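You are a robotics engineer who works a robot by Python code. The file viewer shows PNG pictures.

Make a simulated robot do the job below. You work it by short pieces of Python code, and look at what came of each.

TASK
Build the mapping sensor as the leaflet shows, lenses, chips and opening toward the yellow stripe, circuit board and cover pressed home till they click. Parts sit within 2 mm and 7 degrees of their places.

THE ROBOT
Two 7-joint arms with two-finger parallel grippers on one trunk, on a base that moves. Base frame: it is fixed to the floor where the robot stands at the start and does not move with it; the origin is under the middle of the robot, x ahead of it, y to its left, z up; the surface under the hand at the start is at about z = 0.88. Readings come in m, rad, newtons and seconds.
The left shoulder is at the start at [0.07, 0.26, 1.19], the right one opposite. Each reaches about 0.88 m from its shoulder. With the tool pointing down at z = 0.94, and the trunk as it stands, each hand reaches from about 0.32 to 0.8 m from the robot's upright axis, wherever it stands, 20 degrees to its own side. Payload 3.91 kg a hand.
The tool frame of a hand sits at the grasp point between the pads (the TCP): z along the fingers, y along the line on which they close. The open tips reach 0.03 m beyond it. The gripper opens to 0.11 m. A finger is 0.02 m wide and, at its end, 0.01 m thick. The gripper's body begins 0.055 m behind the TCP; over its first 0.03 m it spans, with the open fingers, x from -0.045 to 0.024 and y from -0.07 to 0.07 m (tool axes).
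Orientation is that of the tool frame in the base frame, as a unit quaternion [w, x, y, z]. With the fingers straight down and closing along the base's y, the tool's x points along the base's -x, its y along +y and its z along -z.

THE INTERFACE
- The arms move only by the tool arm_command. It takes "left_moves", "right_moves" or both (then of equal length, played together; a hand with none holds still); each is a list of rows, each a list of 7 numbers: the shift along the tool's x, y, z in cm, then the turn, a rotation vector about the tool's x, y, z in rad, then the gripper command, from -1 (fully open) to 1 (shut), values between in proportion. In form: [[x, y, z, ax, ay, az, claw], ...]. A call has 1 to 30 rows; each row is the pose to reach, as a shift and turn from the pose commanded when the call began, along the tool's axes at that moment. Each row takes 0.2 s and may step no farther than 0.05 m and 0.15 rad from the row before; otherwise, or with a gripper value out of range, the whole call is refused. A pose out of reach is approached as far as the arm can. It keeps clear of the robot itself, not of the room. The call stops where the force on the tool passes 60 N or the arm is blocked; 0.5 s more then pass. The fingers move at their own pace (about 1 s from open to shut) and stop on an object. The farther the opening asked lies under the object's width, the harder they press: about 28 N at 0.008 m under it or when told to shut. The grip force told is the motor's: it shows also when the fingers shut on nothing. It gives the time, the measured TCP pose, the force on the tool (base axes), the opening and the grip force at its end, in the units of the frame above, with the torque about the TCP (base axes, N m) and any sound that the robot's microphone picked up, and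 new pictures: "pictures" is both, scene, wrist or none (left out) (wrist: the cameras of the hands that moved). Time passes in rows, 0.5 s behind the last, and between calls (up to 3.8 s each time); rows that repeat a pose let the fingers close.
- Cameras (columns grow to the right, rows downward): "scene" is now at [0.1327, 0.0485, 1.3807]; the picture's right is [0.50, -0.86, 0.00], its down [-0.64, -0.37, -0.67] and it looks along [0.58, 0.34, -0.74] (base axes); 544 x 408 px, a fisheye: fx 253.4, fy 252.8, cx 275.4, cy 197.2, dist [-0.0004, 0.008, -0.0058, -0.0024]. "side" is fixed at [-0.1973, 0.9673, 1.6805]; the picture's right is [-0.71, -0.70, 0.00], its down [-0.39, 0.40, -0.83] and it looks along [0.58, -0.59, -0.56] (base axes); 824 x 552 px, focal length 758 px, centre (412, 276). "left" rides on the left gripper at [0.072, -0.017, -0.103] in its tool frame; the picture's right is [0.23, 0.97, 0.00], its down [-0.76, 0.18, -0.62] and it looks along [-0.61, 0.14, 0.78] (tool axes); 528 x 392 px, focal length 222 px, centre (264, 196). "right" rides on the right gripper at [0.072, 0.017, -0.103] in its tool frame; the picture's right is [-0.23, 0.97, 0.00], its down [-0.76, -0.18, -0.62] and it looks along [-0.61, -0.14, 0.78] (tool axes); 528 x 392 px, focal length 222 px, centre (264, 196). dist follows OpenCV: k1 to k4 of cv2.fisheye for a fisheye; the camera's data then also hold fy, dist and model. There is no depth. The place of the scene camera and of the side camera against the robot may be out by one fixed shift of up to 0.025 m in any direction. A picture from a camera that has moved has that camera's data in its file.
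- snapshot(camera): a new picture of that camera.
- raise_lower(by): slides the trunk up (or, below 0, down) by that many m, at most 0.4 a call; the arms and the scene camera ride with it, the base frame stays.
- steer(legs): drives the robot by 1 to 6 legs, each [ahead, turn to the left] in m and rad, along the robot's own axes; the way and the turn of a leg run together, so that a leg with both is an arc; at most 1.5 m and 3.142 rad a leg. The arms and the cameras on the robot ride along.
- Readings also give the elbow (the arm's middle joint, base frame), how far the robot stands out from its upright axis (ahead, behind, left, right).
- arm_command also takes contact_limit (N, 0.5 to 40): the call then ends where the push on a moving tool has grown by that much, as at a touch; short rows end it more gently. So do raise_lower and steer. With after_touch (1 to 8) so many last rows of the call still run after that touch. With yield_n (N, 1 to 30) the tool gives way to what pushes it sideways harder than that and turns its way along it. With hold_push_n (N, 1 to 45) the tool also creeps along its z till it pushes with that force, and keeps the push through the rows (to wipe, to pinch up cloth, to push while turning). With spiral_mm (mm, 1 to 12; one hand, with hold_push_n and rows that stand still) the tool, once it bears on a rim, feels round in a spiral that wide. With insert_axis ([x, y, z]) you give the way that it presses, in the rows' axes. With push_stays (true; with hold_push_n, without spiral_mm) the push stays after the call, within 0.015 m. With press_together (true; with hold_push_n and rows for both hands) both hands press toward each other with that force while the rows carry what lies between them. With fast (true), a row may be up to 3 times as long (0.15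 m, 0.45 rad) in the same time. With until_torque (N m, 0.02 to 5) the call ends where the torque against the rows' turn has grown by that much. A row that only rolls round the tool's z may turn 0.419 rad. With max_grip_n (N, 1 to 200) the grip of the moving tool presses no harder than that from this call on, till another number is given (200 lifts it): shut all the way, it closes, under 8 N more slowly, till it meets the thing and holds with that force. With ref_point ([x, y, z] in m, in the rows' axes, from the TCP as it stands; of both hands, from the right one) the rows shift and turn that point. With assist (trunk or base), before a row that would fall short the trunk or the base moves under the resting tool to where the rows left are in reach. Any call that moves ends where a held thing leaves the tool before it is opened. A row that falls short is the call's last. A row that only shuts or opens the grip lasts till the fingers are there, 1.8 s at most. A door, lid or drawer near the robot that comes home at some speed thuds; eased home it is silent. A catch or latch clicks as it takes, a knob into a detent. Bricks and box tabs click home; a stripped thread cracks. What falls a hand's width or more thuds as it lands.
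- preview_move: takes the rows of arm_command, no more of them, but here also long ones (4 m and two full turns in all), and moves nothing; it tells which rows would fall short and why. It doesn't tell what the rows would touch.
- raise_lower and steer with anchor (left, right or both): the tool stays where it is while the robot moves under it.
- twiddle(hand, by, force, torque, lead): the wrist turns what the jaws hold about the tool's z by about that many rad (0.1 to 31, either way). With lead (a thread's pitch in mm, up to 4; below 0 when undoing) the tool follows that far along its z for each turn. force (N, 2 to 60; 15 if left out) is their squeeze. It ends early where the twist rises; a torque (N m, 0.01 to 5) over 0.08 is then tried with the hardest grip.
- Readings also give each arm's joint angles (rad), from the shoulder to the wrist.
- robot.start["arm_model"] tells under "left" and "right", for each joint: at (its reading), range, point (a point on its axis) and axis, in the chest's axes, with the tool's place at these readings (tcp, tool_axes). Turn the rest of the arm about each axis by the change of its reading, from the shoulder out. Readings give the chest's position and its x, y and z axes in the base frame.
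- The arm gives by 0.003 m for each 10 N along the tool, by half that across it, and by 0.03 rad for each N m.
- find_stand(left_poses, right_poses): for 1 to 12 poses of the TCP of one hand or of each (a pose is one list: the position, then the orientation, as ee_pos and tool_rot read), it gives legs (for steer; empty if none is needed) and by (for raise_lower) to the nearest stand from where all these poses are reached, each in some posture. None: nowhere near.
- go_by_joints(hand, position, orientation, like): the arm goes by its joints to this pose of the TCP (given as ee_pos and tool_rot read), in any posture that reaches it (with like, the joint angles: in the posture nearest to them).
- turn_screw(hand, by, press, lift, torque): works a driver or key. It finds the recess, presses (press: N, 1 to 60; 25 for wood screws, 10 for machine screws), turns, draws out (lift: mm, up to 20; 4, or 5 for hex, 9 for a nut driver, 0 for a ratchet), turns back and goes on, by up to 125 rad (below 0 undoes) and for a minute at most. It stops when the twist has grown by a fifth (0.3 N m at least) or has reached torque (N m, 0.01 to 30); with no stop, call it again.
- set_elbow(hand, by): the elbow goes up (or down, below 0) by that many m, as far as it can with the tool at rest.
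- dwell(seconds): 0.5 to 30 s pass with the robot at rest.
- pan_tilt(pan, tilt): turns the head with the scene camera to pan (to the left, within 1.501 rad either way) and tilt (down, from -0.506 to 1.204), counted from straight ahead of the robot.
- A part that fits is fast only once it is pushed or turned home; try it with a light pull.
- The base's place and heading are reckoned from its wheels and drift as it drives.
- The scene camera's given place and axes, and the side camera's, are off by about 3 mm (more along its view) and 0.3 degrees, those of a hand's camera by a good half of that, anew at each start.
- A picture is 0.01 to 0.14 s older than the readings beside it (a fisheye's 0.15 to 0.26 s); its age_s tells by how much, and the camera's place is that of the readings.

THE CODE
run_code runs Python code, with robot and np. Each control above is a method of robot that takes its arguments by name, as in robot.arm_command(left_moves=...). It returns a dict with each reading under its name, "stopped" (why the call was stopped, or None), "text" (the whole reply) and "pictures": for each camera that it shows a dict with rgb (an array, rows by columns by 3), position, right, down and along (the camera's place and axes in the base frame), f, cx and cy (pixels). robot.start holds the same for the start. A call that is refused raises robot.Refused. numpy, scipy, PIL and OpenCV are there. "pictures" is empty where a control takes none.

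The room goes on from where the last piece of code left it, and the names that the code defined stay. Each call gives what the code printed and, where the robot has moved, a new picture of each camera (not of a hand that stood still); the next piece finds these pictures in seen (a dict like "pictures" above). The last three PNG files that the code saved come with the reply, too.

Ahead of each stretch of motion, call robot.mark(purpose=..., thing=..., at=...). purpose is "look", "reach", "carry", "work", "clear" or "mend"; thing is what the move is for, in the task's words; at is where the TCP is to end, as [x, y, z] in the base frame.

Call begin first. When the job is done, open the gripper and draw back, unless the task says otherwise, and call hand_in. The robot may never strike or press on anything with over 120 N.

Request:
begin()

```text
The code runs in /workdir/runs/start0.
t: 0.0
left_ee_pos: [0.3501, 0.4714, 1.2122]
left_tool_rot: [0.0, -0.001, 1.0, -0.001]
left_contact_force: [-0.4, -0.2, -0.5]
left_torque: [0.0, -0.01, 0.0]
left_grip_width: 0.11
left_grip_force: 0.0
left_joint angles: [0.024, 2.456, 0.141, 2.026, -1.206, 0.841, 2.246]
left_elbow: [0.0912, 0.4956, 1.4832]
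right_ee_pos: [0.4567, 0.0188, 1.1606]
right_tool_rot: [0.0, 0.0, 1.0, 0.0]
right_contact_force: [0.1, -0.5, 0.0]
right_torque: [-0.01, 0.01, 0.01]
right_grip_width: 0.1097
right_grip_force: 0.2
right_joint angles: [2.372, -0.056, -1.915, 1.611, -1.133, 0.784, -3.009]
right_elbow: [0.3384, -0.2094, 1.4514]
trunk travel left (down, up): [-0.7, 0.24]
robot x, y, heading: [-0.0013, 0.001, 0.0]
stands out: [0.504, 0.284, 0.577, 0.323]
chest position: [0.0002, 0.0008, 1.1897]
chest axes: [[1.0, 0.0, -0.0001], [0.0, 1.0, -0.0002], [0.0001, 0.0002, 1.0]]
head pan, tilt: [0.529, 0.836]
at 0 s; pictures: scene, right, left, side
```

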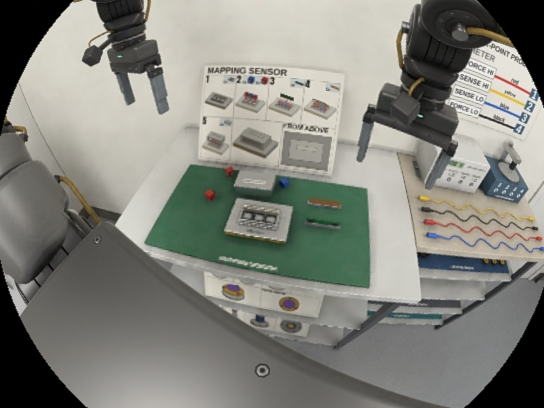

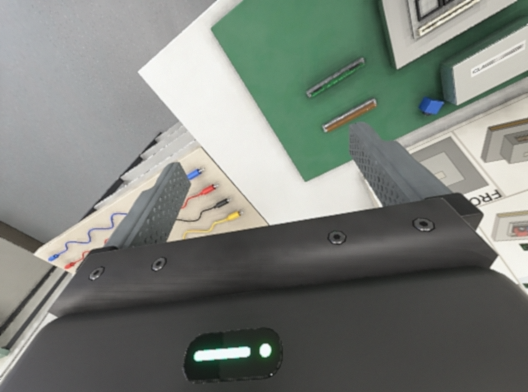

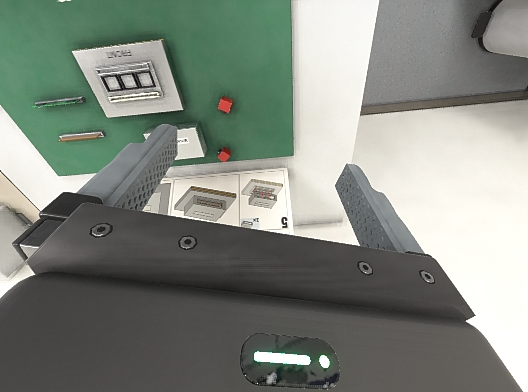

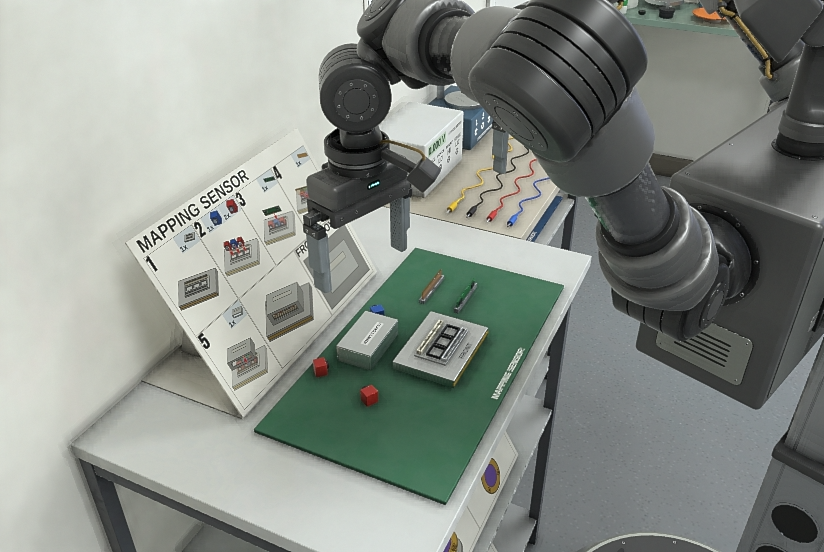

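```python
from PIL import Image
import cv2, os
print(os.getcwd())
S=robot.start
print(S.keys())
for k,p in S['pictures'].items():
    print(k,{a:(b if a!='rgb' else b.shape) for a,b in p.items()})
def crop(p,box,s,name):
    im=Image.fromarray(p['rgb'] if isinstance(p,dict) else p).crop(box)
    im=im.resize((int(im.width*s),int(im.height*s)),Image.LANCZOS); im.save(name); return im
P=S['pictures']
crop(P['scene'],(190,55,360,185),6,'a.png')
crop(P['side'],(120,120,400,430),4,'b.png')
crop(P['side'],(280,240,560,440),4.5,'c.png')
print(S['arm_model'])
```

```text
/workdir/runs/start0
dict_keys(['stopped', 'text', 't', 'left_ee_pos', 'left_tool_rot', 'left_contact_force', 'left_torque', 'left_grip_width', 'left_grip_force', 'left_joint angles', 'left_elbow', 'right_ee_pos', 'right_tool_rot', 'right_contact_force', 'right_torque', 'right_grip_width', 'right_grip_force', 'right_joint angles', 'right_elbow', 'trunk travel left (down, up)', 'robot x, y, heading', 'stands out', 'chest position', 'chest axes', 'head pan, tilt', 'pictures', 'arm_model'])
scene {'position': array([0.1327, 0.0485, 1.3807]), 'right': array([ 5.040e-01, -8.637e-01,  1.000e-04]), 'down': array([-0.6412, -0.3742, -0.67  ]), 'along': array([ 0.5787,  0.3376, -0.7424]), 'f': 253.4, 'cx': 275.4, 'cy': 197.2, 'fy': 252.8, 'dist': array([-0.0004,  0.008 , -0.0058, -0.0024]), 'model': 'fisheye', 'age_s': 0.173, 'rgb': (408, 544, 3)}
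right {'position': array([0.383 , 0.0362, 1.2632]), 'right': array([0.2282, 0.9736, 0.0012]), 'down': array([ 0.7616, -0.1792,  0.6229]), 'along': array([ 0.6067, -0.1412, -0.7824]), 'f': 222.2, 'cx': 264.0, 'cy': 196.0, 'age_s': 0.037, 'rgb': (392, 528, 3)}
left {'position': array([0.2756, 0.4535, 1.3154]), 'right': array([-2.278e-01,  9.737e-01,  4.000e-04]), 'down': array([0.7627, 0.1782, 0.6218]), 'along': array([ 0.6053,  0.1419, -0.7832]), 'f': 222.2, 'cx': 264.0, 'cy': 196.0, 'age_s': 0.026, 'rgb': (392, 528, 3)}
side {'position': array([-0.1973,  0.9673,  1.6805]), 'right': array([-0.7137, -0.7005,  0.    ]), 'down': array([-0.3947,  0.4022, -0.8261]), 'along': array([ 0.5786, -0.5896, -0.5635]), 'f': 758.3, 'cx': 412.0, 'cy': 276.0, 'age_s': 0.068, 'rgb': (552, 824, 3)}
{'left': {'at': [0.02461, 2.45603, 0.14172, 2.02598, -1.20585, 0.84073, 2.24624], 'range': [[-1.15192, 2.96706], [-0.40143, 2.56563], [-2.56563, 2.56563], [0.03491, 2.51327], [-1.46608, 1.46608], [-2.00713, 2.00713], [-3.00197, 3.00197]], 'point': [[0.0698, 0.1875, 0.0001], [0.0698, 0.2599, 0.0001], [0.0677, 0.3317, 0.088], [0.0932, 0.496, 0.2966], [0.3139, 0.4247, 0.2644], [0.3501, 0.4698, 0.2127], [0.3501, 0.4699, 0.1577]], 'axis': [[0.0, -1.0, -0.0002], [0.9997, 0.0, 0.0248], [0.0192, -0.6329, -0.774], [0.1568, 0.7665, -0.6228], [-0.4169, -0.5203, -0.7453], [-0.7804, 0.6253, 0.0], [-0.0002, -0.0002, 1.0]], 'slides': [False, False, False, False, False, False, False], 'tcp': [0.3501, 0.4699, 0.0227], 'tool_axes': [[-1.0, 0.0, -0.0002], [0.0, 1.0, 0.0002], [0.0002, 0.0002, -1.0]]}, 'right': {'at': [2.37225, -0.0562, -1.91393, 1.61024, -1.13307, 0.78365, -3.00947], 'range': [[-1.15192, 2.96706], [-0.40143, 2.56563], [-2.56563, 2.56563], [0.03491, 2.51327], [-1.46608, 1.46608], [-2.00713, 2.00713],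 [-3.00197, 3.00197]], 'point': [[0.0698, -0.188, 0.0], [0.0698, -0.2604, 0.0], [0.1487, -0.254, 0.0815], [0.339, -0.21, 0.2631], [0.4019, 0.0104, 0.2154], [0.4561, 0.0176, 0.1605], [0.4562, 0.0176, 0.1055]], 'axis': [[0.0, -1.0, -0.0002], [0.7185, 0.0001, -0.6955], [0.6944, 0.0561, 0.7174], [-0.6898, 0.3357, 0.6415], [0.702, 0.0931, 0.7061], [-0.1318, 0.9913, 0.0003], [0.0002, 0.0003, -1.0]], 'slides': [False, False, False, False, False, False, False], 'tcp': [0.4562, 0.0177, -0.0295], 'tool_axes': [[-1.0, -0.0002, -0.0002], [-0.0002, 1.0, 0.0003], [0.0002, 0.0003, -1.0]]}}
at 0 s; pictures: a.png, b.png, c.png
```

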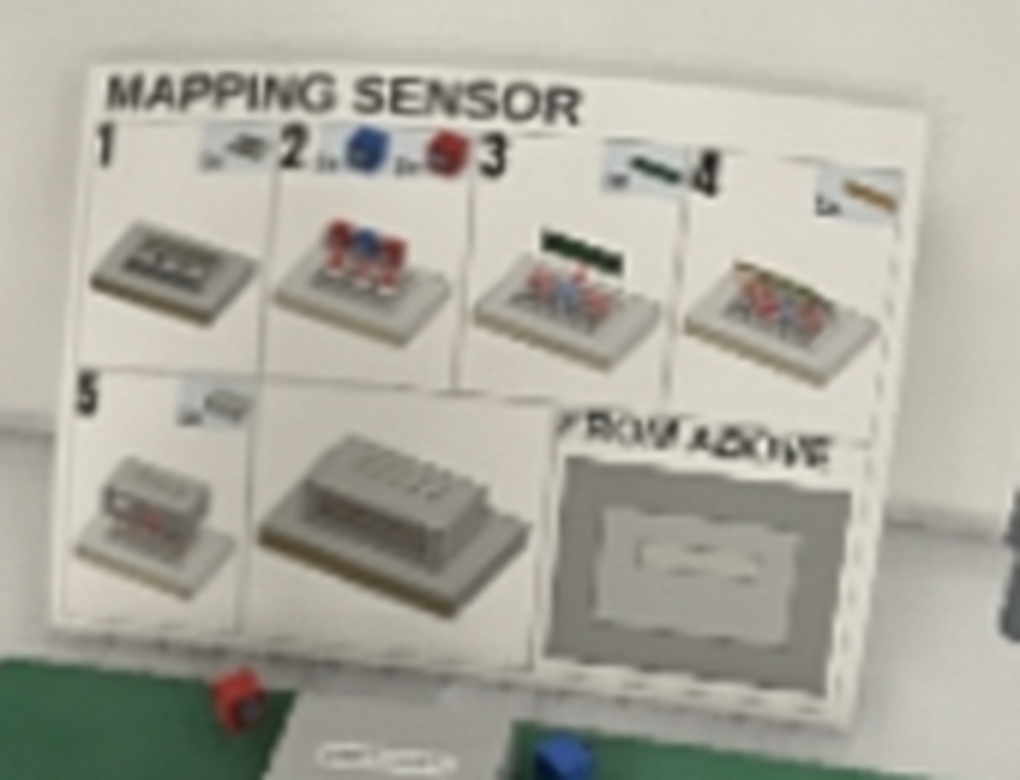

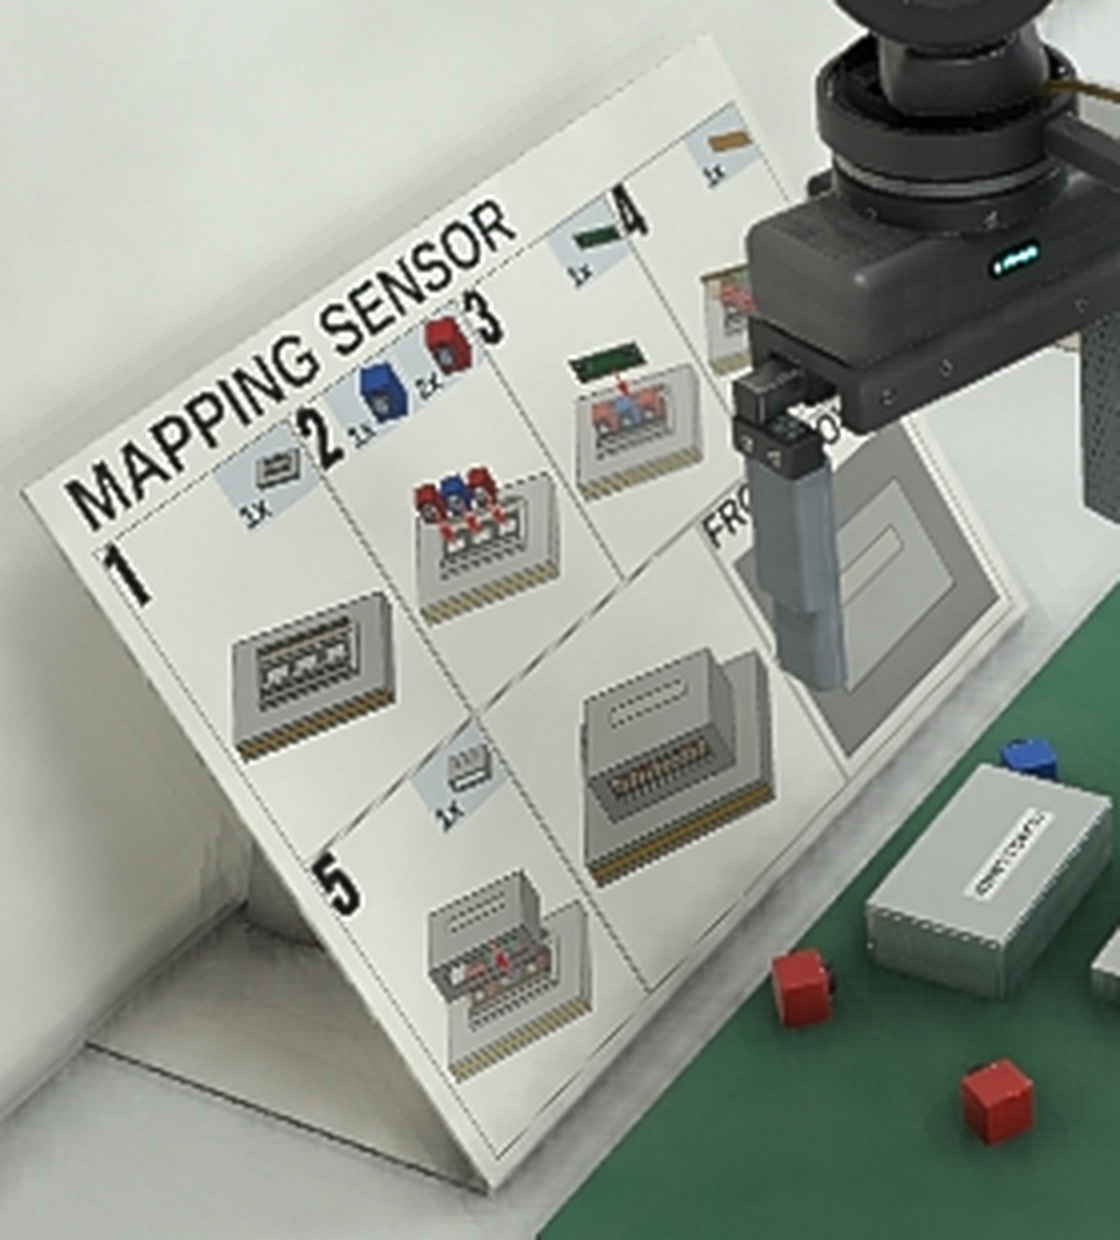

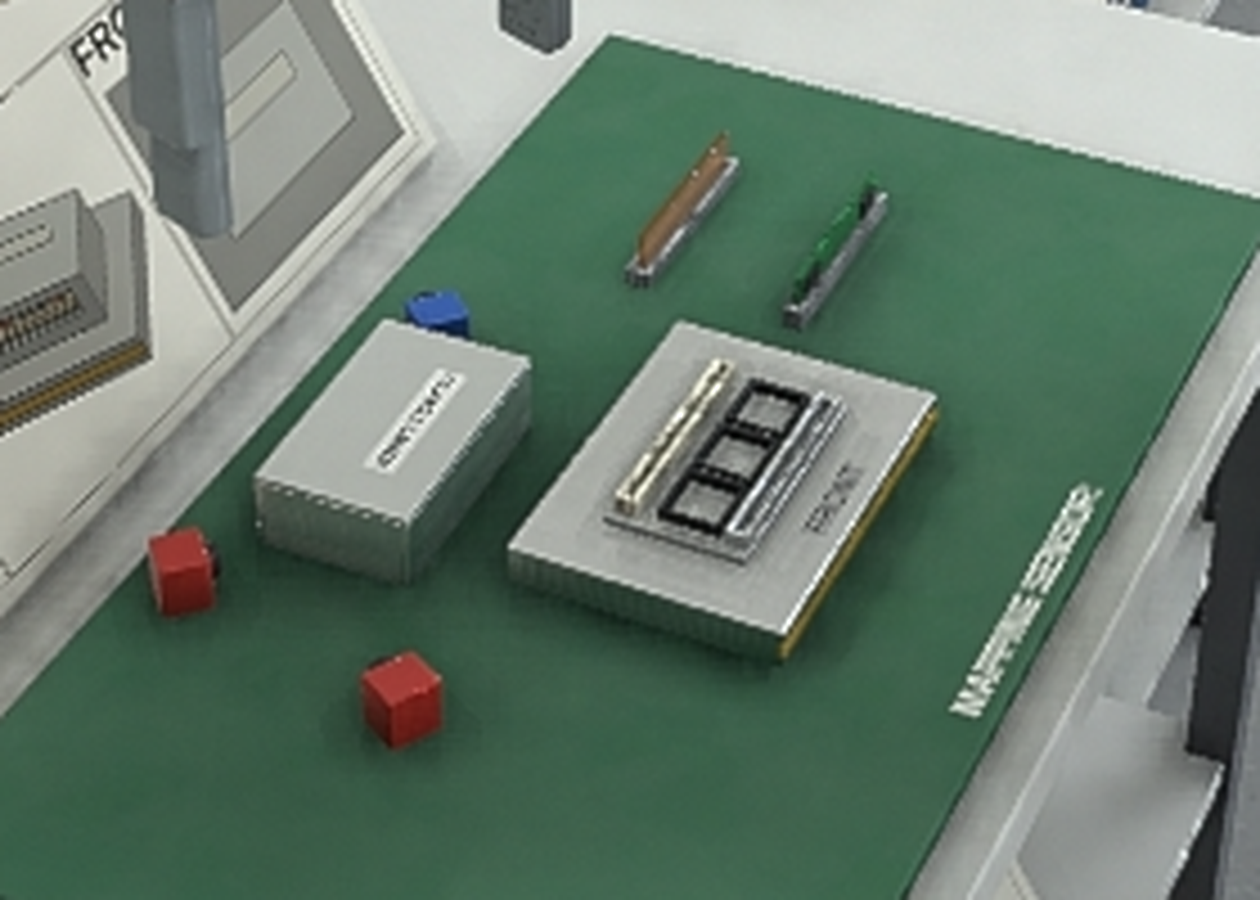

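```python
def snap(cam,n=1):
    ps=[robot.snapshot(camera=cam) for i in range(n)]
    out=ps[0]
    out=out['pictures'][cam] if 'pictures' in out else out
    out=dict(out)
    if n>1:
        out['rgb']=np.clip(np.mean([(p['pictures'][cam] if 'pictures' in p else p)['rgb'].astype(float) for p in ps],0)+.5,0,255).astype(np.uint8)
    return out
A={c:snap(c,6) for c in ['scene','side','left','right']}
crop(A['left'],(20,20,320,240),4.5,'a.png')
crop(A['right'],(280,0,528,220),5,'b.png')
crop(A['scene'],(180,150,370,280),7,'c.png')
```

```text
at 0 s; pictures: a.png, b.png, c.png
```

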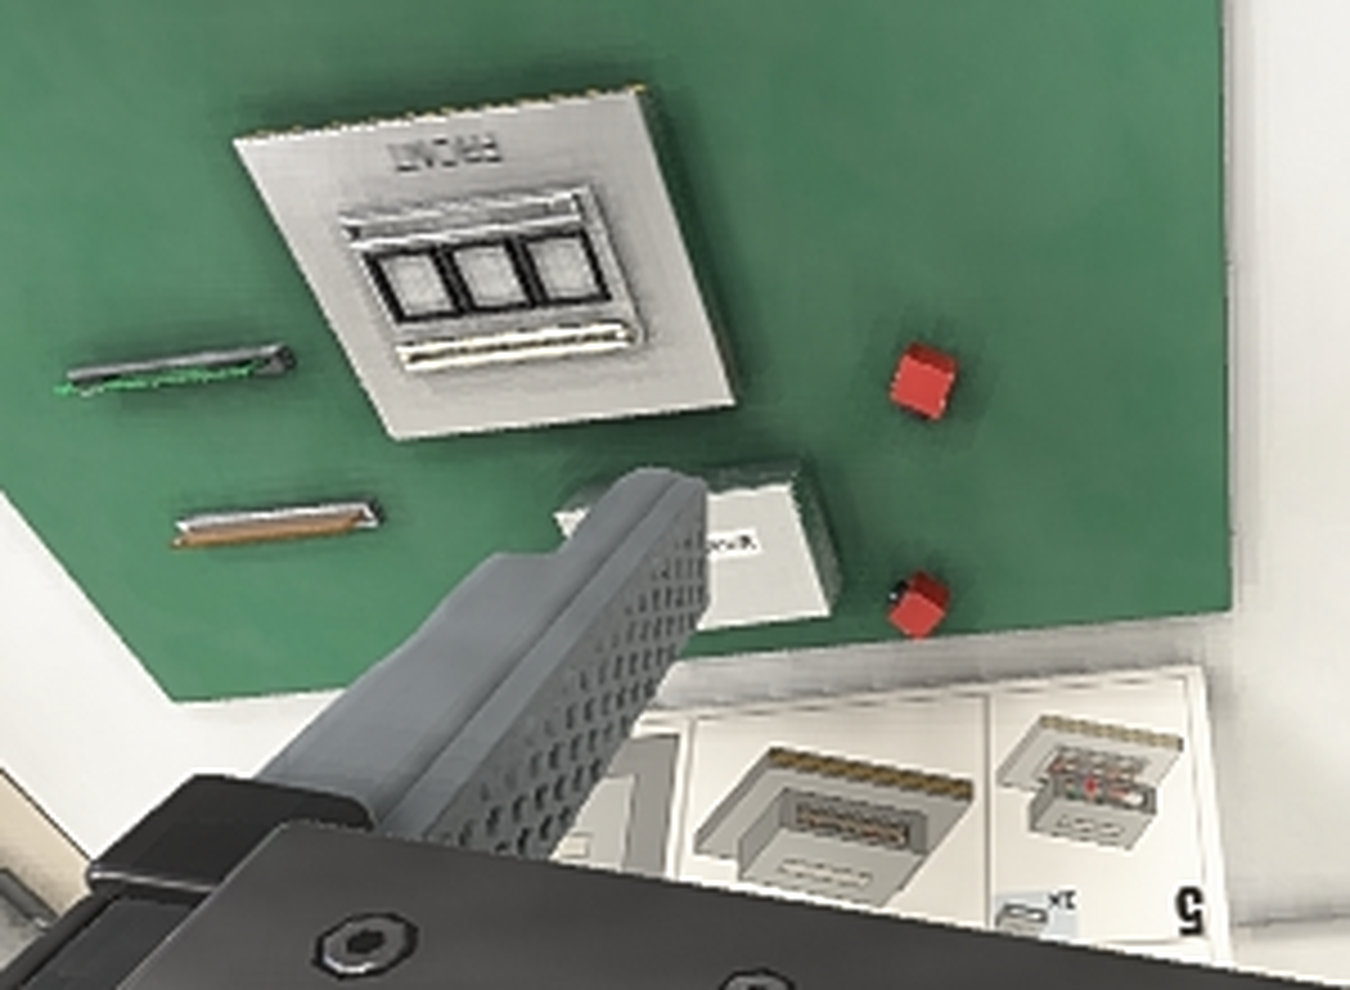

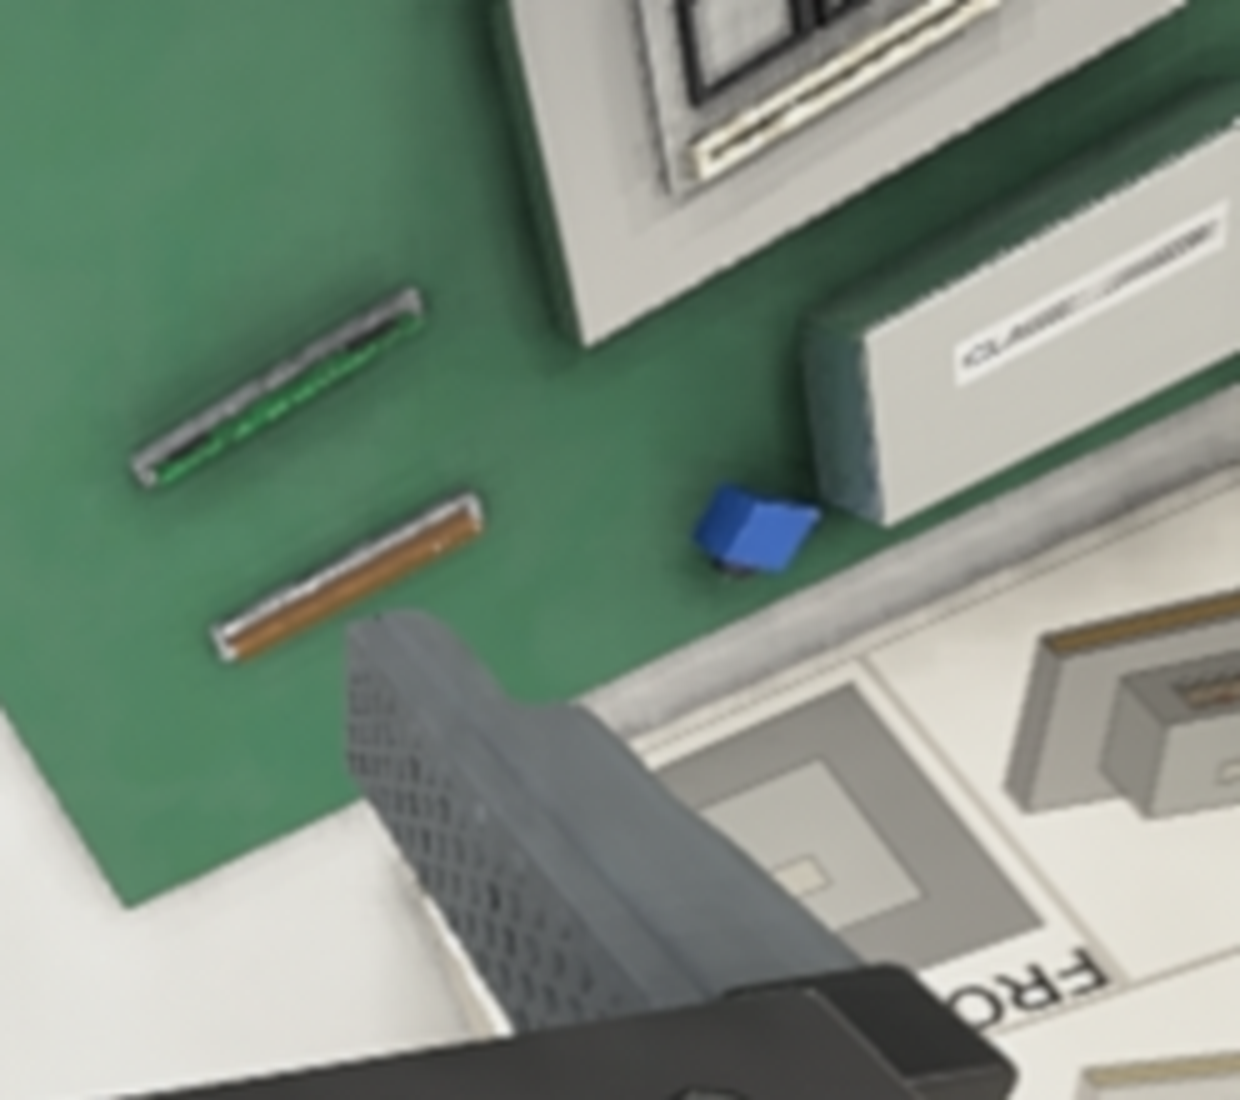

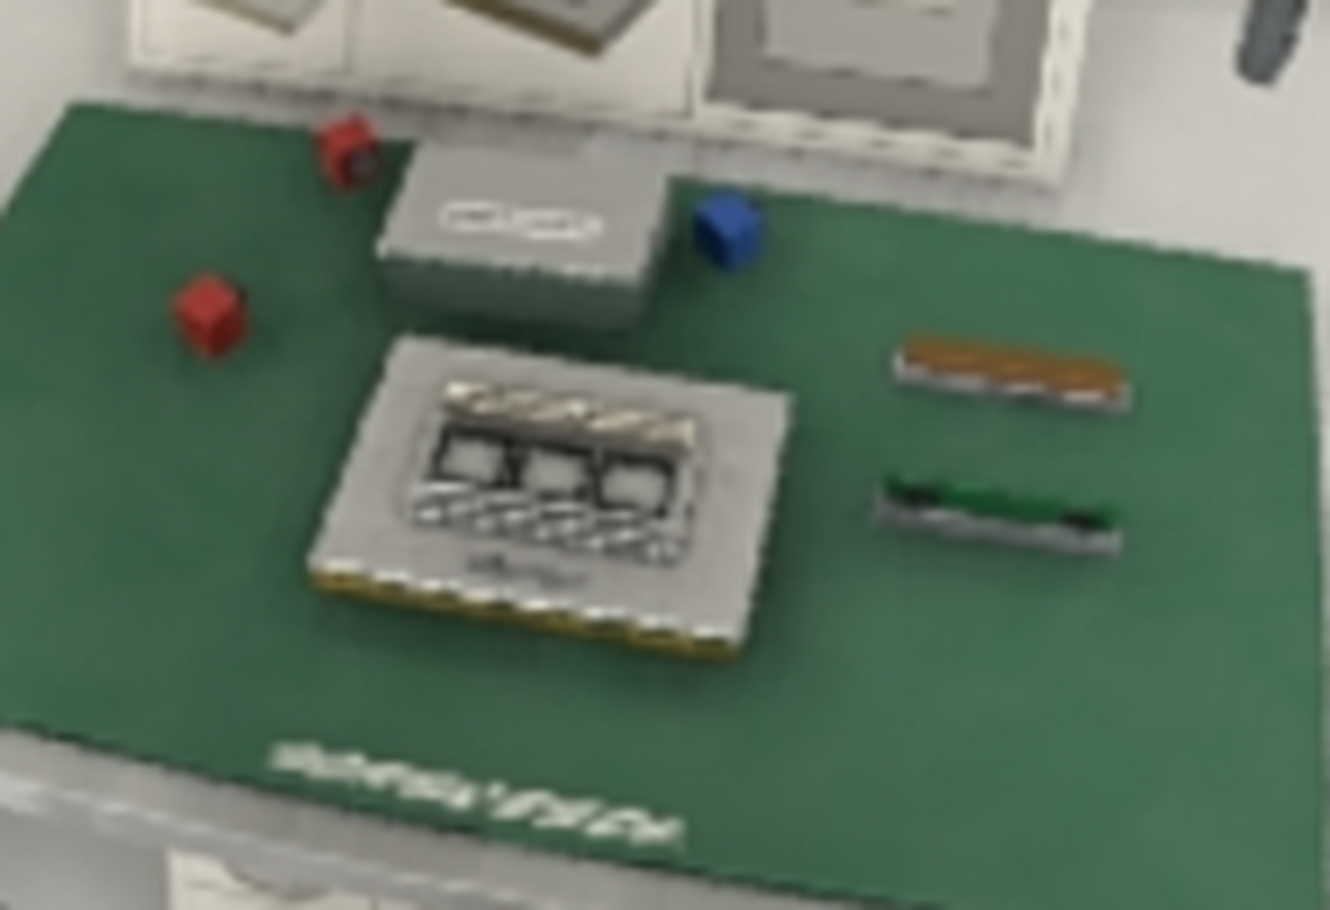

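```python
from scipy.spatial.transform import Rotation as Rot
from scipy.optimize import least_squares
np.set_printoptions(precision=4,suppress=True,linewidth=160)
def camR(p):
    R=np.array([p['right'],p['down'],p['along']],float)
    u,s,vt=np.linalg.svd(R); return u@vt
def proj(p,X):
    X=np.asarray(X,float); c=(X-p['position'])@camR(p).T
    if p.get('model')=='fisheye':
        r=np.hypot(c[...,0],c[...,1])+1e-12; th=np.arctan2(r,c[...,2]); k=p['dist']
        td=th*(1+k[0]*th**2+k[1]*th**4+k[2]*th**6+k[3]*th**8)
        return np.stack([p['f']*td*c[...,0]/r+p['cx'],p['fy']*td*c[...,1]/r+p['cy']],-1)
    return np.stack([p['f']*c[...,0]/c[...,2]+p['cx'],p['f']*c[...,1]/c[...,2]+p['cy']],-1)
def ray(p,uv):
    u,v=uv
    if p.get('model')=='fisheye':
        x=(u-p['cx'])/p['f'];y=(v-p['cy'])/p['fy'];td=np.hypot(x,y);th=td;k=p['dist']
        for i in range(20): th=td/(1+k[0]*th**2+k[1]*th**4+k[2]*th**6+k[3]*th**8)
        d=np.array([np.sin(th)*x/td,np.sin(th)*y/td,np.cos(th)])
    else: d=np.array([(u-p['cx'])/p['f'],(v-p['cy'])/p['f'],1.])
    d=camR(p).T@d; return d/np.linalg.norm(d)
def onz(p,uv,z):
    d=ray(p,uv); return p['position']+d*(z-p['position'][2])/d[2]
def tri(obs):
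    M=np.zeros((3,3));b=np.zeros(3)
    for p,uv in obs:
        d=ray(p,uv);Q=np.eye(3)-np.outer(d,d);M+=Q;b+=Q@p['position']
    X=np.linalg.solve(M,b); return X,[np.round(proj(p,X)-uv,1) for p,uv in obs]
# coordinates: continuous, pixel edges at integers
L=lambda x,y:np.array([20+x/4.5,20+y/4.5])
R_=lambda x,y:np.array([280+x/5,y/5])
SC=lambda x,y:np.array([180+x/7,150+y/7])
SD=lambda x,y:np.array([280+x/4.5,240+y/4.5])
obs={
'pl_FL':dict(left=L(638,88),scene=SC(310,566),side=SD(781,634)),
'pl_FR':dict(left=L(234,141),scene=SC(741,642),side=SD(938,396)),
'pl_BL':dict(left=L(736,404),scene=SC(399,337),side=SD(508,546)),
'pl_BR':dict(left=L(392,439),scene=SC(794,395),side=SD(680,322),right=R_(587,347)),
'mat_BR':dict(left=L(174,702),scene=SC(1309,271),side=SD(610,35),right=R_(127,908)),
'mat_BL':dict(left=L(1231,608),scene=SC(72,102),side=np.array([254.5,431.5])),
'cov_FR':dict(left=L(556,514),scene=SC(643,280),side=SD(531,358),right=R_(864,334)),
'cov_FL':dict(left=L(791,483),scene=SC(378,249),side=SD(408,524)),
'cov_BL':dict(left=L(830,615),scene=SC(419,141),side=SD(256,476)),
'cov_BR':dict(right=R_(887,526),scene=SC(672,172),side=SD(389,320)),
}
for k,o in obs.items():
    print(k,*tri([(A[c],uv) for c,uv in o.items()]))
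    oo=[(A[c],uv) for c,uv in o.items() if c in('left','right')]
    if len(oo)==2: print('   hands',*tri(oo))
```

```text
pl_FL [0.3454 0.3128 0.9118] [array([ 1.7, 10.1]), array([-2.5,  1.2]), array([6. , 0.6])]
pl_FR [0.3905 0.1786 0.913 ] [array([3. , 8.7]), array([-2.3,  1.5]), array([ 5., -0.])]
pl_BL [0.443  0.3451 0.9098] [array([1.3, 7. ]), array([-1.5,  1.3]), array([5.4, 1.2])]
pl_BR [0.486  0.2093 0.9105] [array([1.9, 5.4]), array([-1.8,  2.5]), array([6.6, 1. ]), array([2.2, 4.7])]
   hands [0.4787 0.2063 0.908 ] [array([0.1, 0.6]), array([-0.2, -0.8])]
mat_BR [0.6637 0.0636 0.8909] [array([2.2, 3.8]), array([-0.3,  2.1]), array([5.9, 2. ]), array([2.4, 3.2])]
   hands [0.656  0.0598 0.8884] [array([-0. ,  0.1]), array([-0. , -0.1])]
mat_BL [0.497  0.5723 0.8845] [array([0.1, 5.4]), array([-1. ,  1.6]), array([4.3, 1.8])]
cov_FR [0.4975 0.2762 0.9224] [array([1.4, 4.9]), array([-1.7,  2.3]), array([6.7, 1.9]), array([2. , 5.6])]
   hands [0.4899 0.2733 0.9197] [array([0. , 0.3]), array([-0.1, -0.4])]
cov_FL [0.4664 0.3702 0.9206] [array([1.1, 6.9]), array([-1.4,  1.5]), array([5.2, 1.4])]
cov_BL [0.5227 0.3904 0.9209] [array([1.3, 5.7]), array([-0.8,  1.4]), array([4.9, 1.5])]
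cov_BR [0.5573 0.2985 0.9203] [array([1. , 6.5]), array([-1.3,  1.1]), array([3.4, 1.7])]
at 0 s; pictures: none, as the robot has not moved
```

```python
def adj(p,dp,dr):
    q=dict(p);q['position']=p['position']+dp;Rm=Rot.from_rotvec(dr).as_matrix()
    for k in('right','down','along'):q[k]=Rm@p[k]
    return q
names=list(obs);cams=['scene','side','left','right']
X0=np.array([tri([(A[c],uv) for c,uv in obs[k].items()])[0] for k in names])
def unpack(x):
    sh=x[:3];C={}
    for i,c in enumerate(cams):
        d=x[3+6*i:9+6*i]
        C[c]=adj(A[c],d[:3]+(sh if i<2 else 0),d[3:])
    return C,x[27:].reshape(-1,3)
def res(x):
    C,X=unpack(x);r=list(x[:3]/0.015)
    for i in range(4):
        s=1 if i<2 else .55
        r+=list(x[3+6*i:6+6*i]/(.003*s))+list(x[6+6*i:9+6*i]/(.005*s))
    for k,Xk in zip(names,X):
        for c,uv in obs[k].items(): r+=list((proj(C[c],Xk)-uv)/.5)
    z=dict(zip(names,X[:,2]))
    for g in(['pl_FL','pl_FR','pl_BL','pl_BR'],['mat_BR','mat_BL'],['cov_FR','cov_FL','cov_BL','cov_BR']):
        for k in g[1:]: r.append((z[k]-z[g[0]])/.0003)
    return np.array(r)
sol=least_squares(res,np.r_[np.zeros(27),X0.ravel()])
C,X=unpack(sol.x);print(sol.cost,sol.x[:3]);print(sol.x[3:27].reshape(4,6))
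for k,Xk in zip(names,X):print(k,Xk,[np.round(proj(C[c],Xk)-uv,1) for c,uv in obs[k].items()])
PT=dict(zip(names,X))
for a,b in[('pl_FL','pl_FR'),('pl_BL','pl_BR'),('pl_FL','pl_BL'),('pl_FR','pl_BR'),('cov_FL','cov_FR'),('cov_BL','cov_BR'),('cov_FL','cov_BL'),('cov_FR','cov_BR'),('mat_BL','mat_BR')]:
    d=PT[b]-PT[a];print(a,b,np.linalg.norm(d),np.degrees(np.arctan2(d[1],d[0])))
```

```text
8.53352563488745 [-0.0181 -0.0052  0.0016]
[[-0.0007  0.0007  0.0001  0.0003  0.0024 -0.0015]
 [-0.     -0.0009 -0.      0.0035  0.0011 -0.0014]
 [ 0.0007  0.0006 -0.0001  0.0014 -0.0002  0.001 ]
 [-0.0004 -0.0006  0.0001 -0.0011  0.0001  0.0005]]
pl_FL [0.3352 0.3099 0.9054] [array([-0.1,  0.5]), array([-0.1, -0.2]), array([0.5, 0.4])]
pl_FR [0.3815 0.1739 0.9053] [array([-0. , -0.3]), array([-0.1, -0.1]), array([-0.3, -0.3])]
pl_BL [0.4332 0.3428 0.9054] [array([-0.1, -0. ]), array([ 0.2, -0.2]), array([-0. ,  0.3])]
pl_BR [0.4796 0.2067 0.9054] [array([0.2, 0.1]), array([-0.2,  0.1]), array([-0.1, -0.4]), array([-0.2, -0.2])]
mat_BR [0.6592 0.0591 0.8849] [array([ 0.1, -0. ]), array([0.2, 0.1]), array([0.1, 0.5]), array([-0. ,  0.3])]
mat_BL [0.4845 0.5702 0.8848] [array([ 0.3, -0. ]), array([-0.2,  0.2]), array([ 0. , -0.4])]
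cov_FR [0.4907 0.274  0.9184] [array([-0.2, -0.1]), array([0. , 0.1]), array([0.1, 0.2]), array([0.3, 0.3])]
cov_FL [0.4555 0.3684 0.9183] [array([-0.1,  0.1]), array([-0.2, -0.1]), array([0.1, 0. ])]
cov_BL [0.5121 0.3883 0.9184] [array([ 0.1, -0.1]), array([0.4, 0.1]), array([-0.1,  0.1])]
cov_BR [0.5461 0.2942 0.9184] [array([-0.2, -0.4]), array([-0. , -0.1]), array([-0.3, -0.3])]
pl_FL pl_FR 0.14367470234188032 -71.19028882544917
pl_BL pl_BR 0.14379058122398553 -71.15729823187246
pl_FL pl_BL 0.10334687686166831 18.581484215383135
pl_FR pl_BR 0.10343019663482408 18.51748843047256
cov_FL cov_FR 0.10074012371948153 -69.54481642455389
cov_BL cov_BR 0.10001123862617986 -70.10906148670635
cov_FL cov_BL 0.059970029227307084 19.372751540218776
cov_FR cov_BR 0.05897574151347537 20.067408403912825
mat_BL mat_BR 0.5400985139364185 -71.12529767465556
at 0 s; pictures: none, as the robot has not moved
```

```python
th0=np.radians(18.8)
O=np.mean([PT[k] for k in names[:4]],0);O[2]=0
EV=np.array([np.cos(th0),np.sin(th0),0]);EU=np.array([np.sin(th0),-np.cos(th0),0]);EZ=np.array([0,0,1.])
def W(u,v,z): return O+EU*u/1000+EV*v/1000+EZ*z/1000   # mm in
def T(X): d=np.asarray(X)-O;return np.array([d@EU,d@EV,d@EZ]).T*1000
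from PIL import ImageDraw
def ortho(p,z,u0,u1,v0,v1,s,grid=10,lab=True):
    us=u0+(np.arange(int((u1-u0)*s))+.5)/s;vs=v1-(np.arange(int((v1-v0)*s))+.5)/s
    U,V=np.meshgrid(us,vs)
    X=O+U[...,None]*EU/1000+V[...,None]*EV/1000+EZ*z/1000
    uv=(proj(p,X)-.5).astype(np.float32)
    im=Image.fromarray(cv2.remap(p['rgb'],uv[...,0],uv[...,1],cv2.INTER_CUBIC))
    if grid:
        d=ImageDraw.Draw(im)
        gu=np.arange(np.ceil(u0/grid)*grid,u1,grid);gv=np.arange(np.ceil(v0/grid)*grid,v1,grid)
        for u in gu:
            for v in gv:
                x=(u-u0)*s;y=(v1-v)*s;d.line([x-2,y,x+2,y],fill=(255,0,255));d.line([x,y-2,x,y+2],fill=(255,0,255))
        for u in gu:d.text(((u-u0)*s-8,0),'%d'%u,fill=(255,255,0))
        for v in gv:d.text((0,(v1-v)*s-5),'%d'%v,fill=(255,255,0))
    return im
def stack(ims,name,horiz=False):
    if horiz:
        o=Image.new('RGB',(sum(i.width for i in ims),max(i.height for i in ims)));x=0
        for i in ims:o.paste(i,(x,0));x+=i.width
    else:
        o=Image.new('RGB',(max(i.width for i in ims),sum(i.height for i in ims)));y=0
        for i in ims:o.paste(i,(0,y));y+=i.height
    o.save(name)
print(O)
stack([ortho(C[c],900,-200,220,-70,170,3,20) for c in('side','left')],'a.png')
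stack([ortho(C[c],900,-200,220,-70,170,3,20) for c in('scene','right')],'b.png')
stack([ortho(C[c],912,-60,60,-40,40,8,10) for c in('side','left')],'c.png')
```

```text
[0.4074 0.2583 0.    ]
at 0 s; pictures: a.png, b.png, c.png
```

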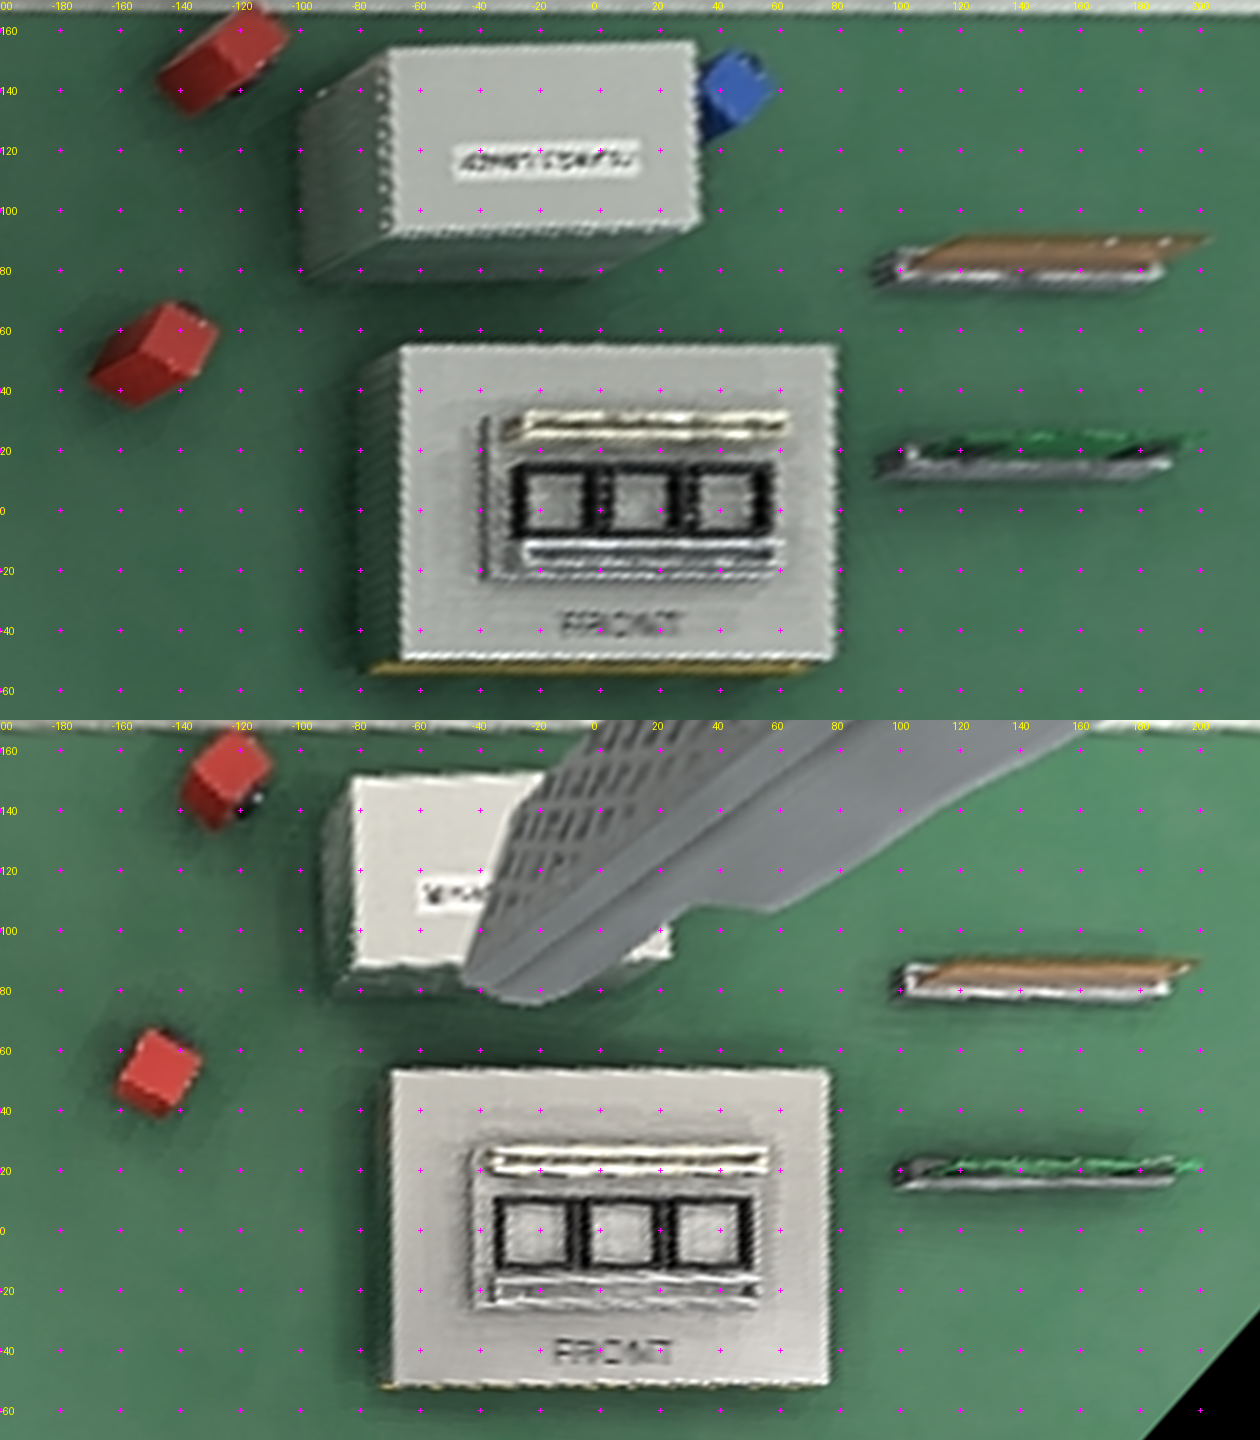

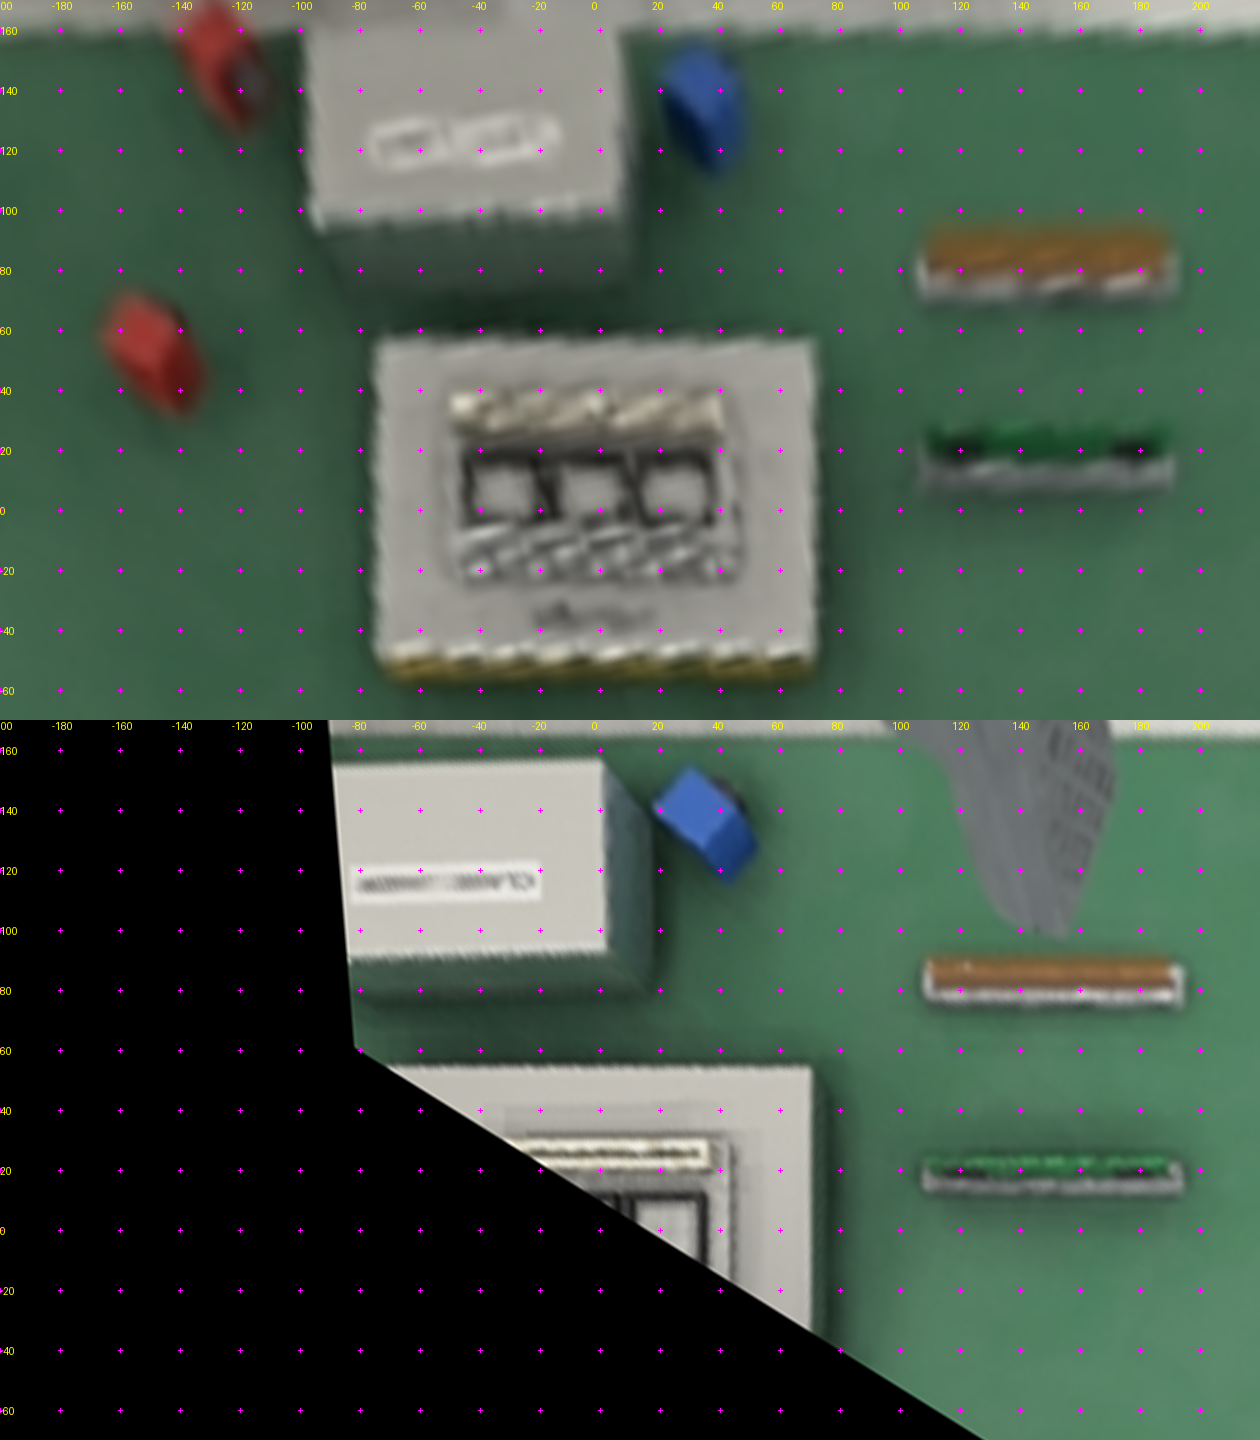

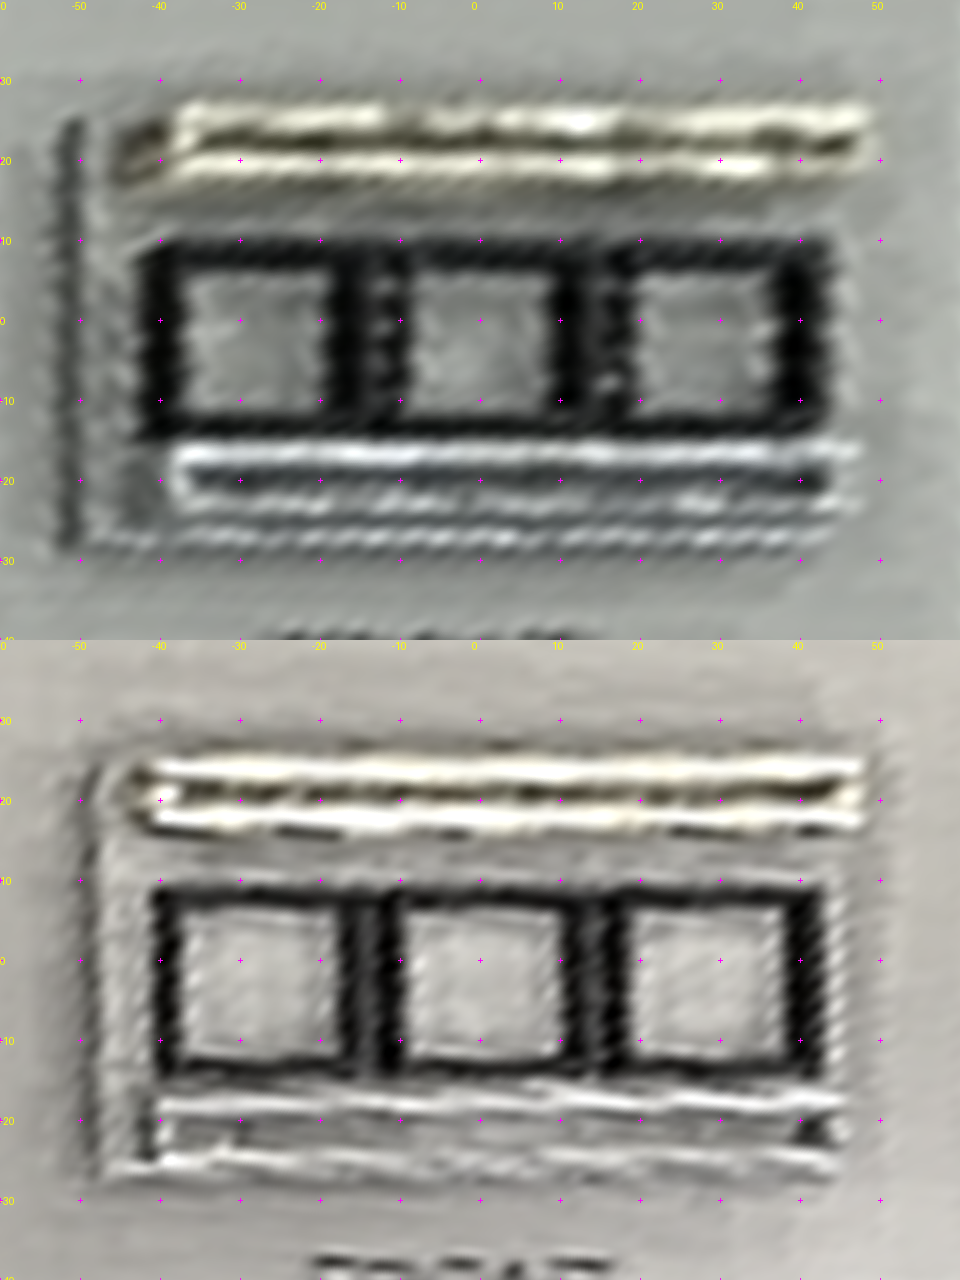

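```python
SA=lambda x,y:np.array([190+x/6,55+y/6])
SB=lambda x,y:np.array([120+x/4,120+y/4])
lf={'TL':dict(scene=SA(86,65),side=SB(22,492)),'TR':dict(scene=SA(925,105),side=SB(708,32)),
'BL':dict(scene=SA(52,632),side=SB(490,1190),left=L(1203,667)),'BR':dict(scene=SA(852,725),side=SB(1025,615))}
LF={}
for k,o in lf.items():
    x,e=tri([(C[c],uv) for c,uv in o.items()]);LF[k]=x;print(k,T(x),e)
def plane(p,o,a,b,w,h):
    s,t=np.meshgrid((np.arange(w)+.5)/w,(np.arange(h)+.5)/h)
    uv=(proj(p,o+s[...,None]*a+t[...,None]*b)-.5).astype(np.float32)
    return Image.fromarray(cv2.remap(p['rgb'],uv[...,0],uv[...,1],cv2.INTER_CUBIC))
stack([plane(C[c],LF['TL'],LF['TR']-LF['TL'],LF['BL']-LF['TL'],1200,760) for c in('side','scene')],'a.png')
def zoom(p,X,r,size=360):
    uv=proj(p,X);x0=int(round(uv[0]-r));y0=int(round(uv[1]-r))
    im=Image.fromarray(p['rgb']).crop((x0,y0,x0+2*r,y0+2*r)).resize((size,size),Image.BICUBIC)
    return im,(x0,y0,size/(2*r))
cubes={'A':W(-148,51,896),'B':W(-125,148,896),'U':W(38,134,896)}
rows=[];ZI={}
for k,x in cubes.items():
    ims=[]
    for c,r in(('side',18),('scene',12),('right' if k=='U' else 'left',15)):
        im,inf=zoom(C[c],x,r);ims.append(im);ZI[k,c]=inf
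    stack(ims,'tmp.png',True);rows.append(Image.open('tmp.png').copy())
os.remove('tmp.png')
stack(rows,'b.png');print(ZI)
```

```text
TL [-255.4693  354.8775 1143.7779] [array([ 0.1, -0.3]), array([0.3, 0.7])]
TR [ 161.0386  351.8568 1147.5937] [array([-0.1,  0.2]), array([-0.1, -0.4])]
BL [-254.6601  206.0135  881.3887] [array([ 0.1, -0.8]), array([0.2, 1.1]), array([-0.4, -0.5])]
BR [164.569  207.1669 881.5191] [array([-0.2,  0.6]), array([-0.5, -0.9])]
{('A', 'side'): (352, 379, 10.0), ('A', 'scene'): (198, 184, 15.0), ('A', 'left'): (211, 89, 12.0), ('B', 'side'): (304, 351, 10.0), ('B', 'scene'): (218, 161, 15.0), ('B', 'left'): (209, 138, 12.0), ('U', 'side'): (361, 296, 10.0), ('U', 'scene'): (273, 172, 15.0), ('U', 'right'): (413, 90, 12.0)}
at 0 s; pictures: a.png, b.png
```

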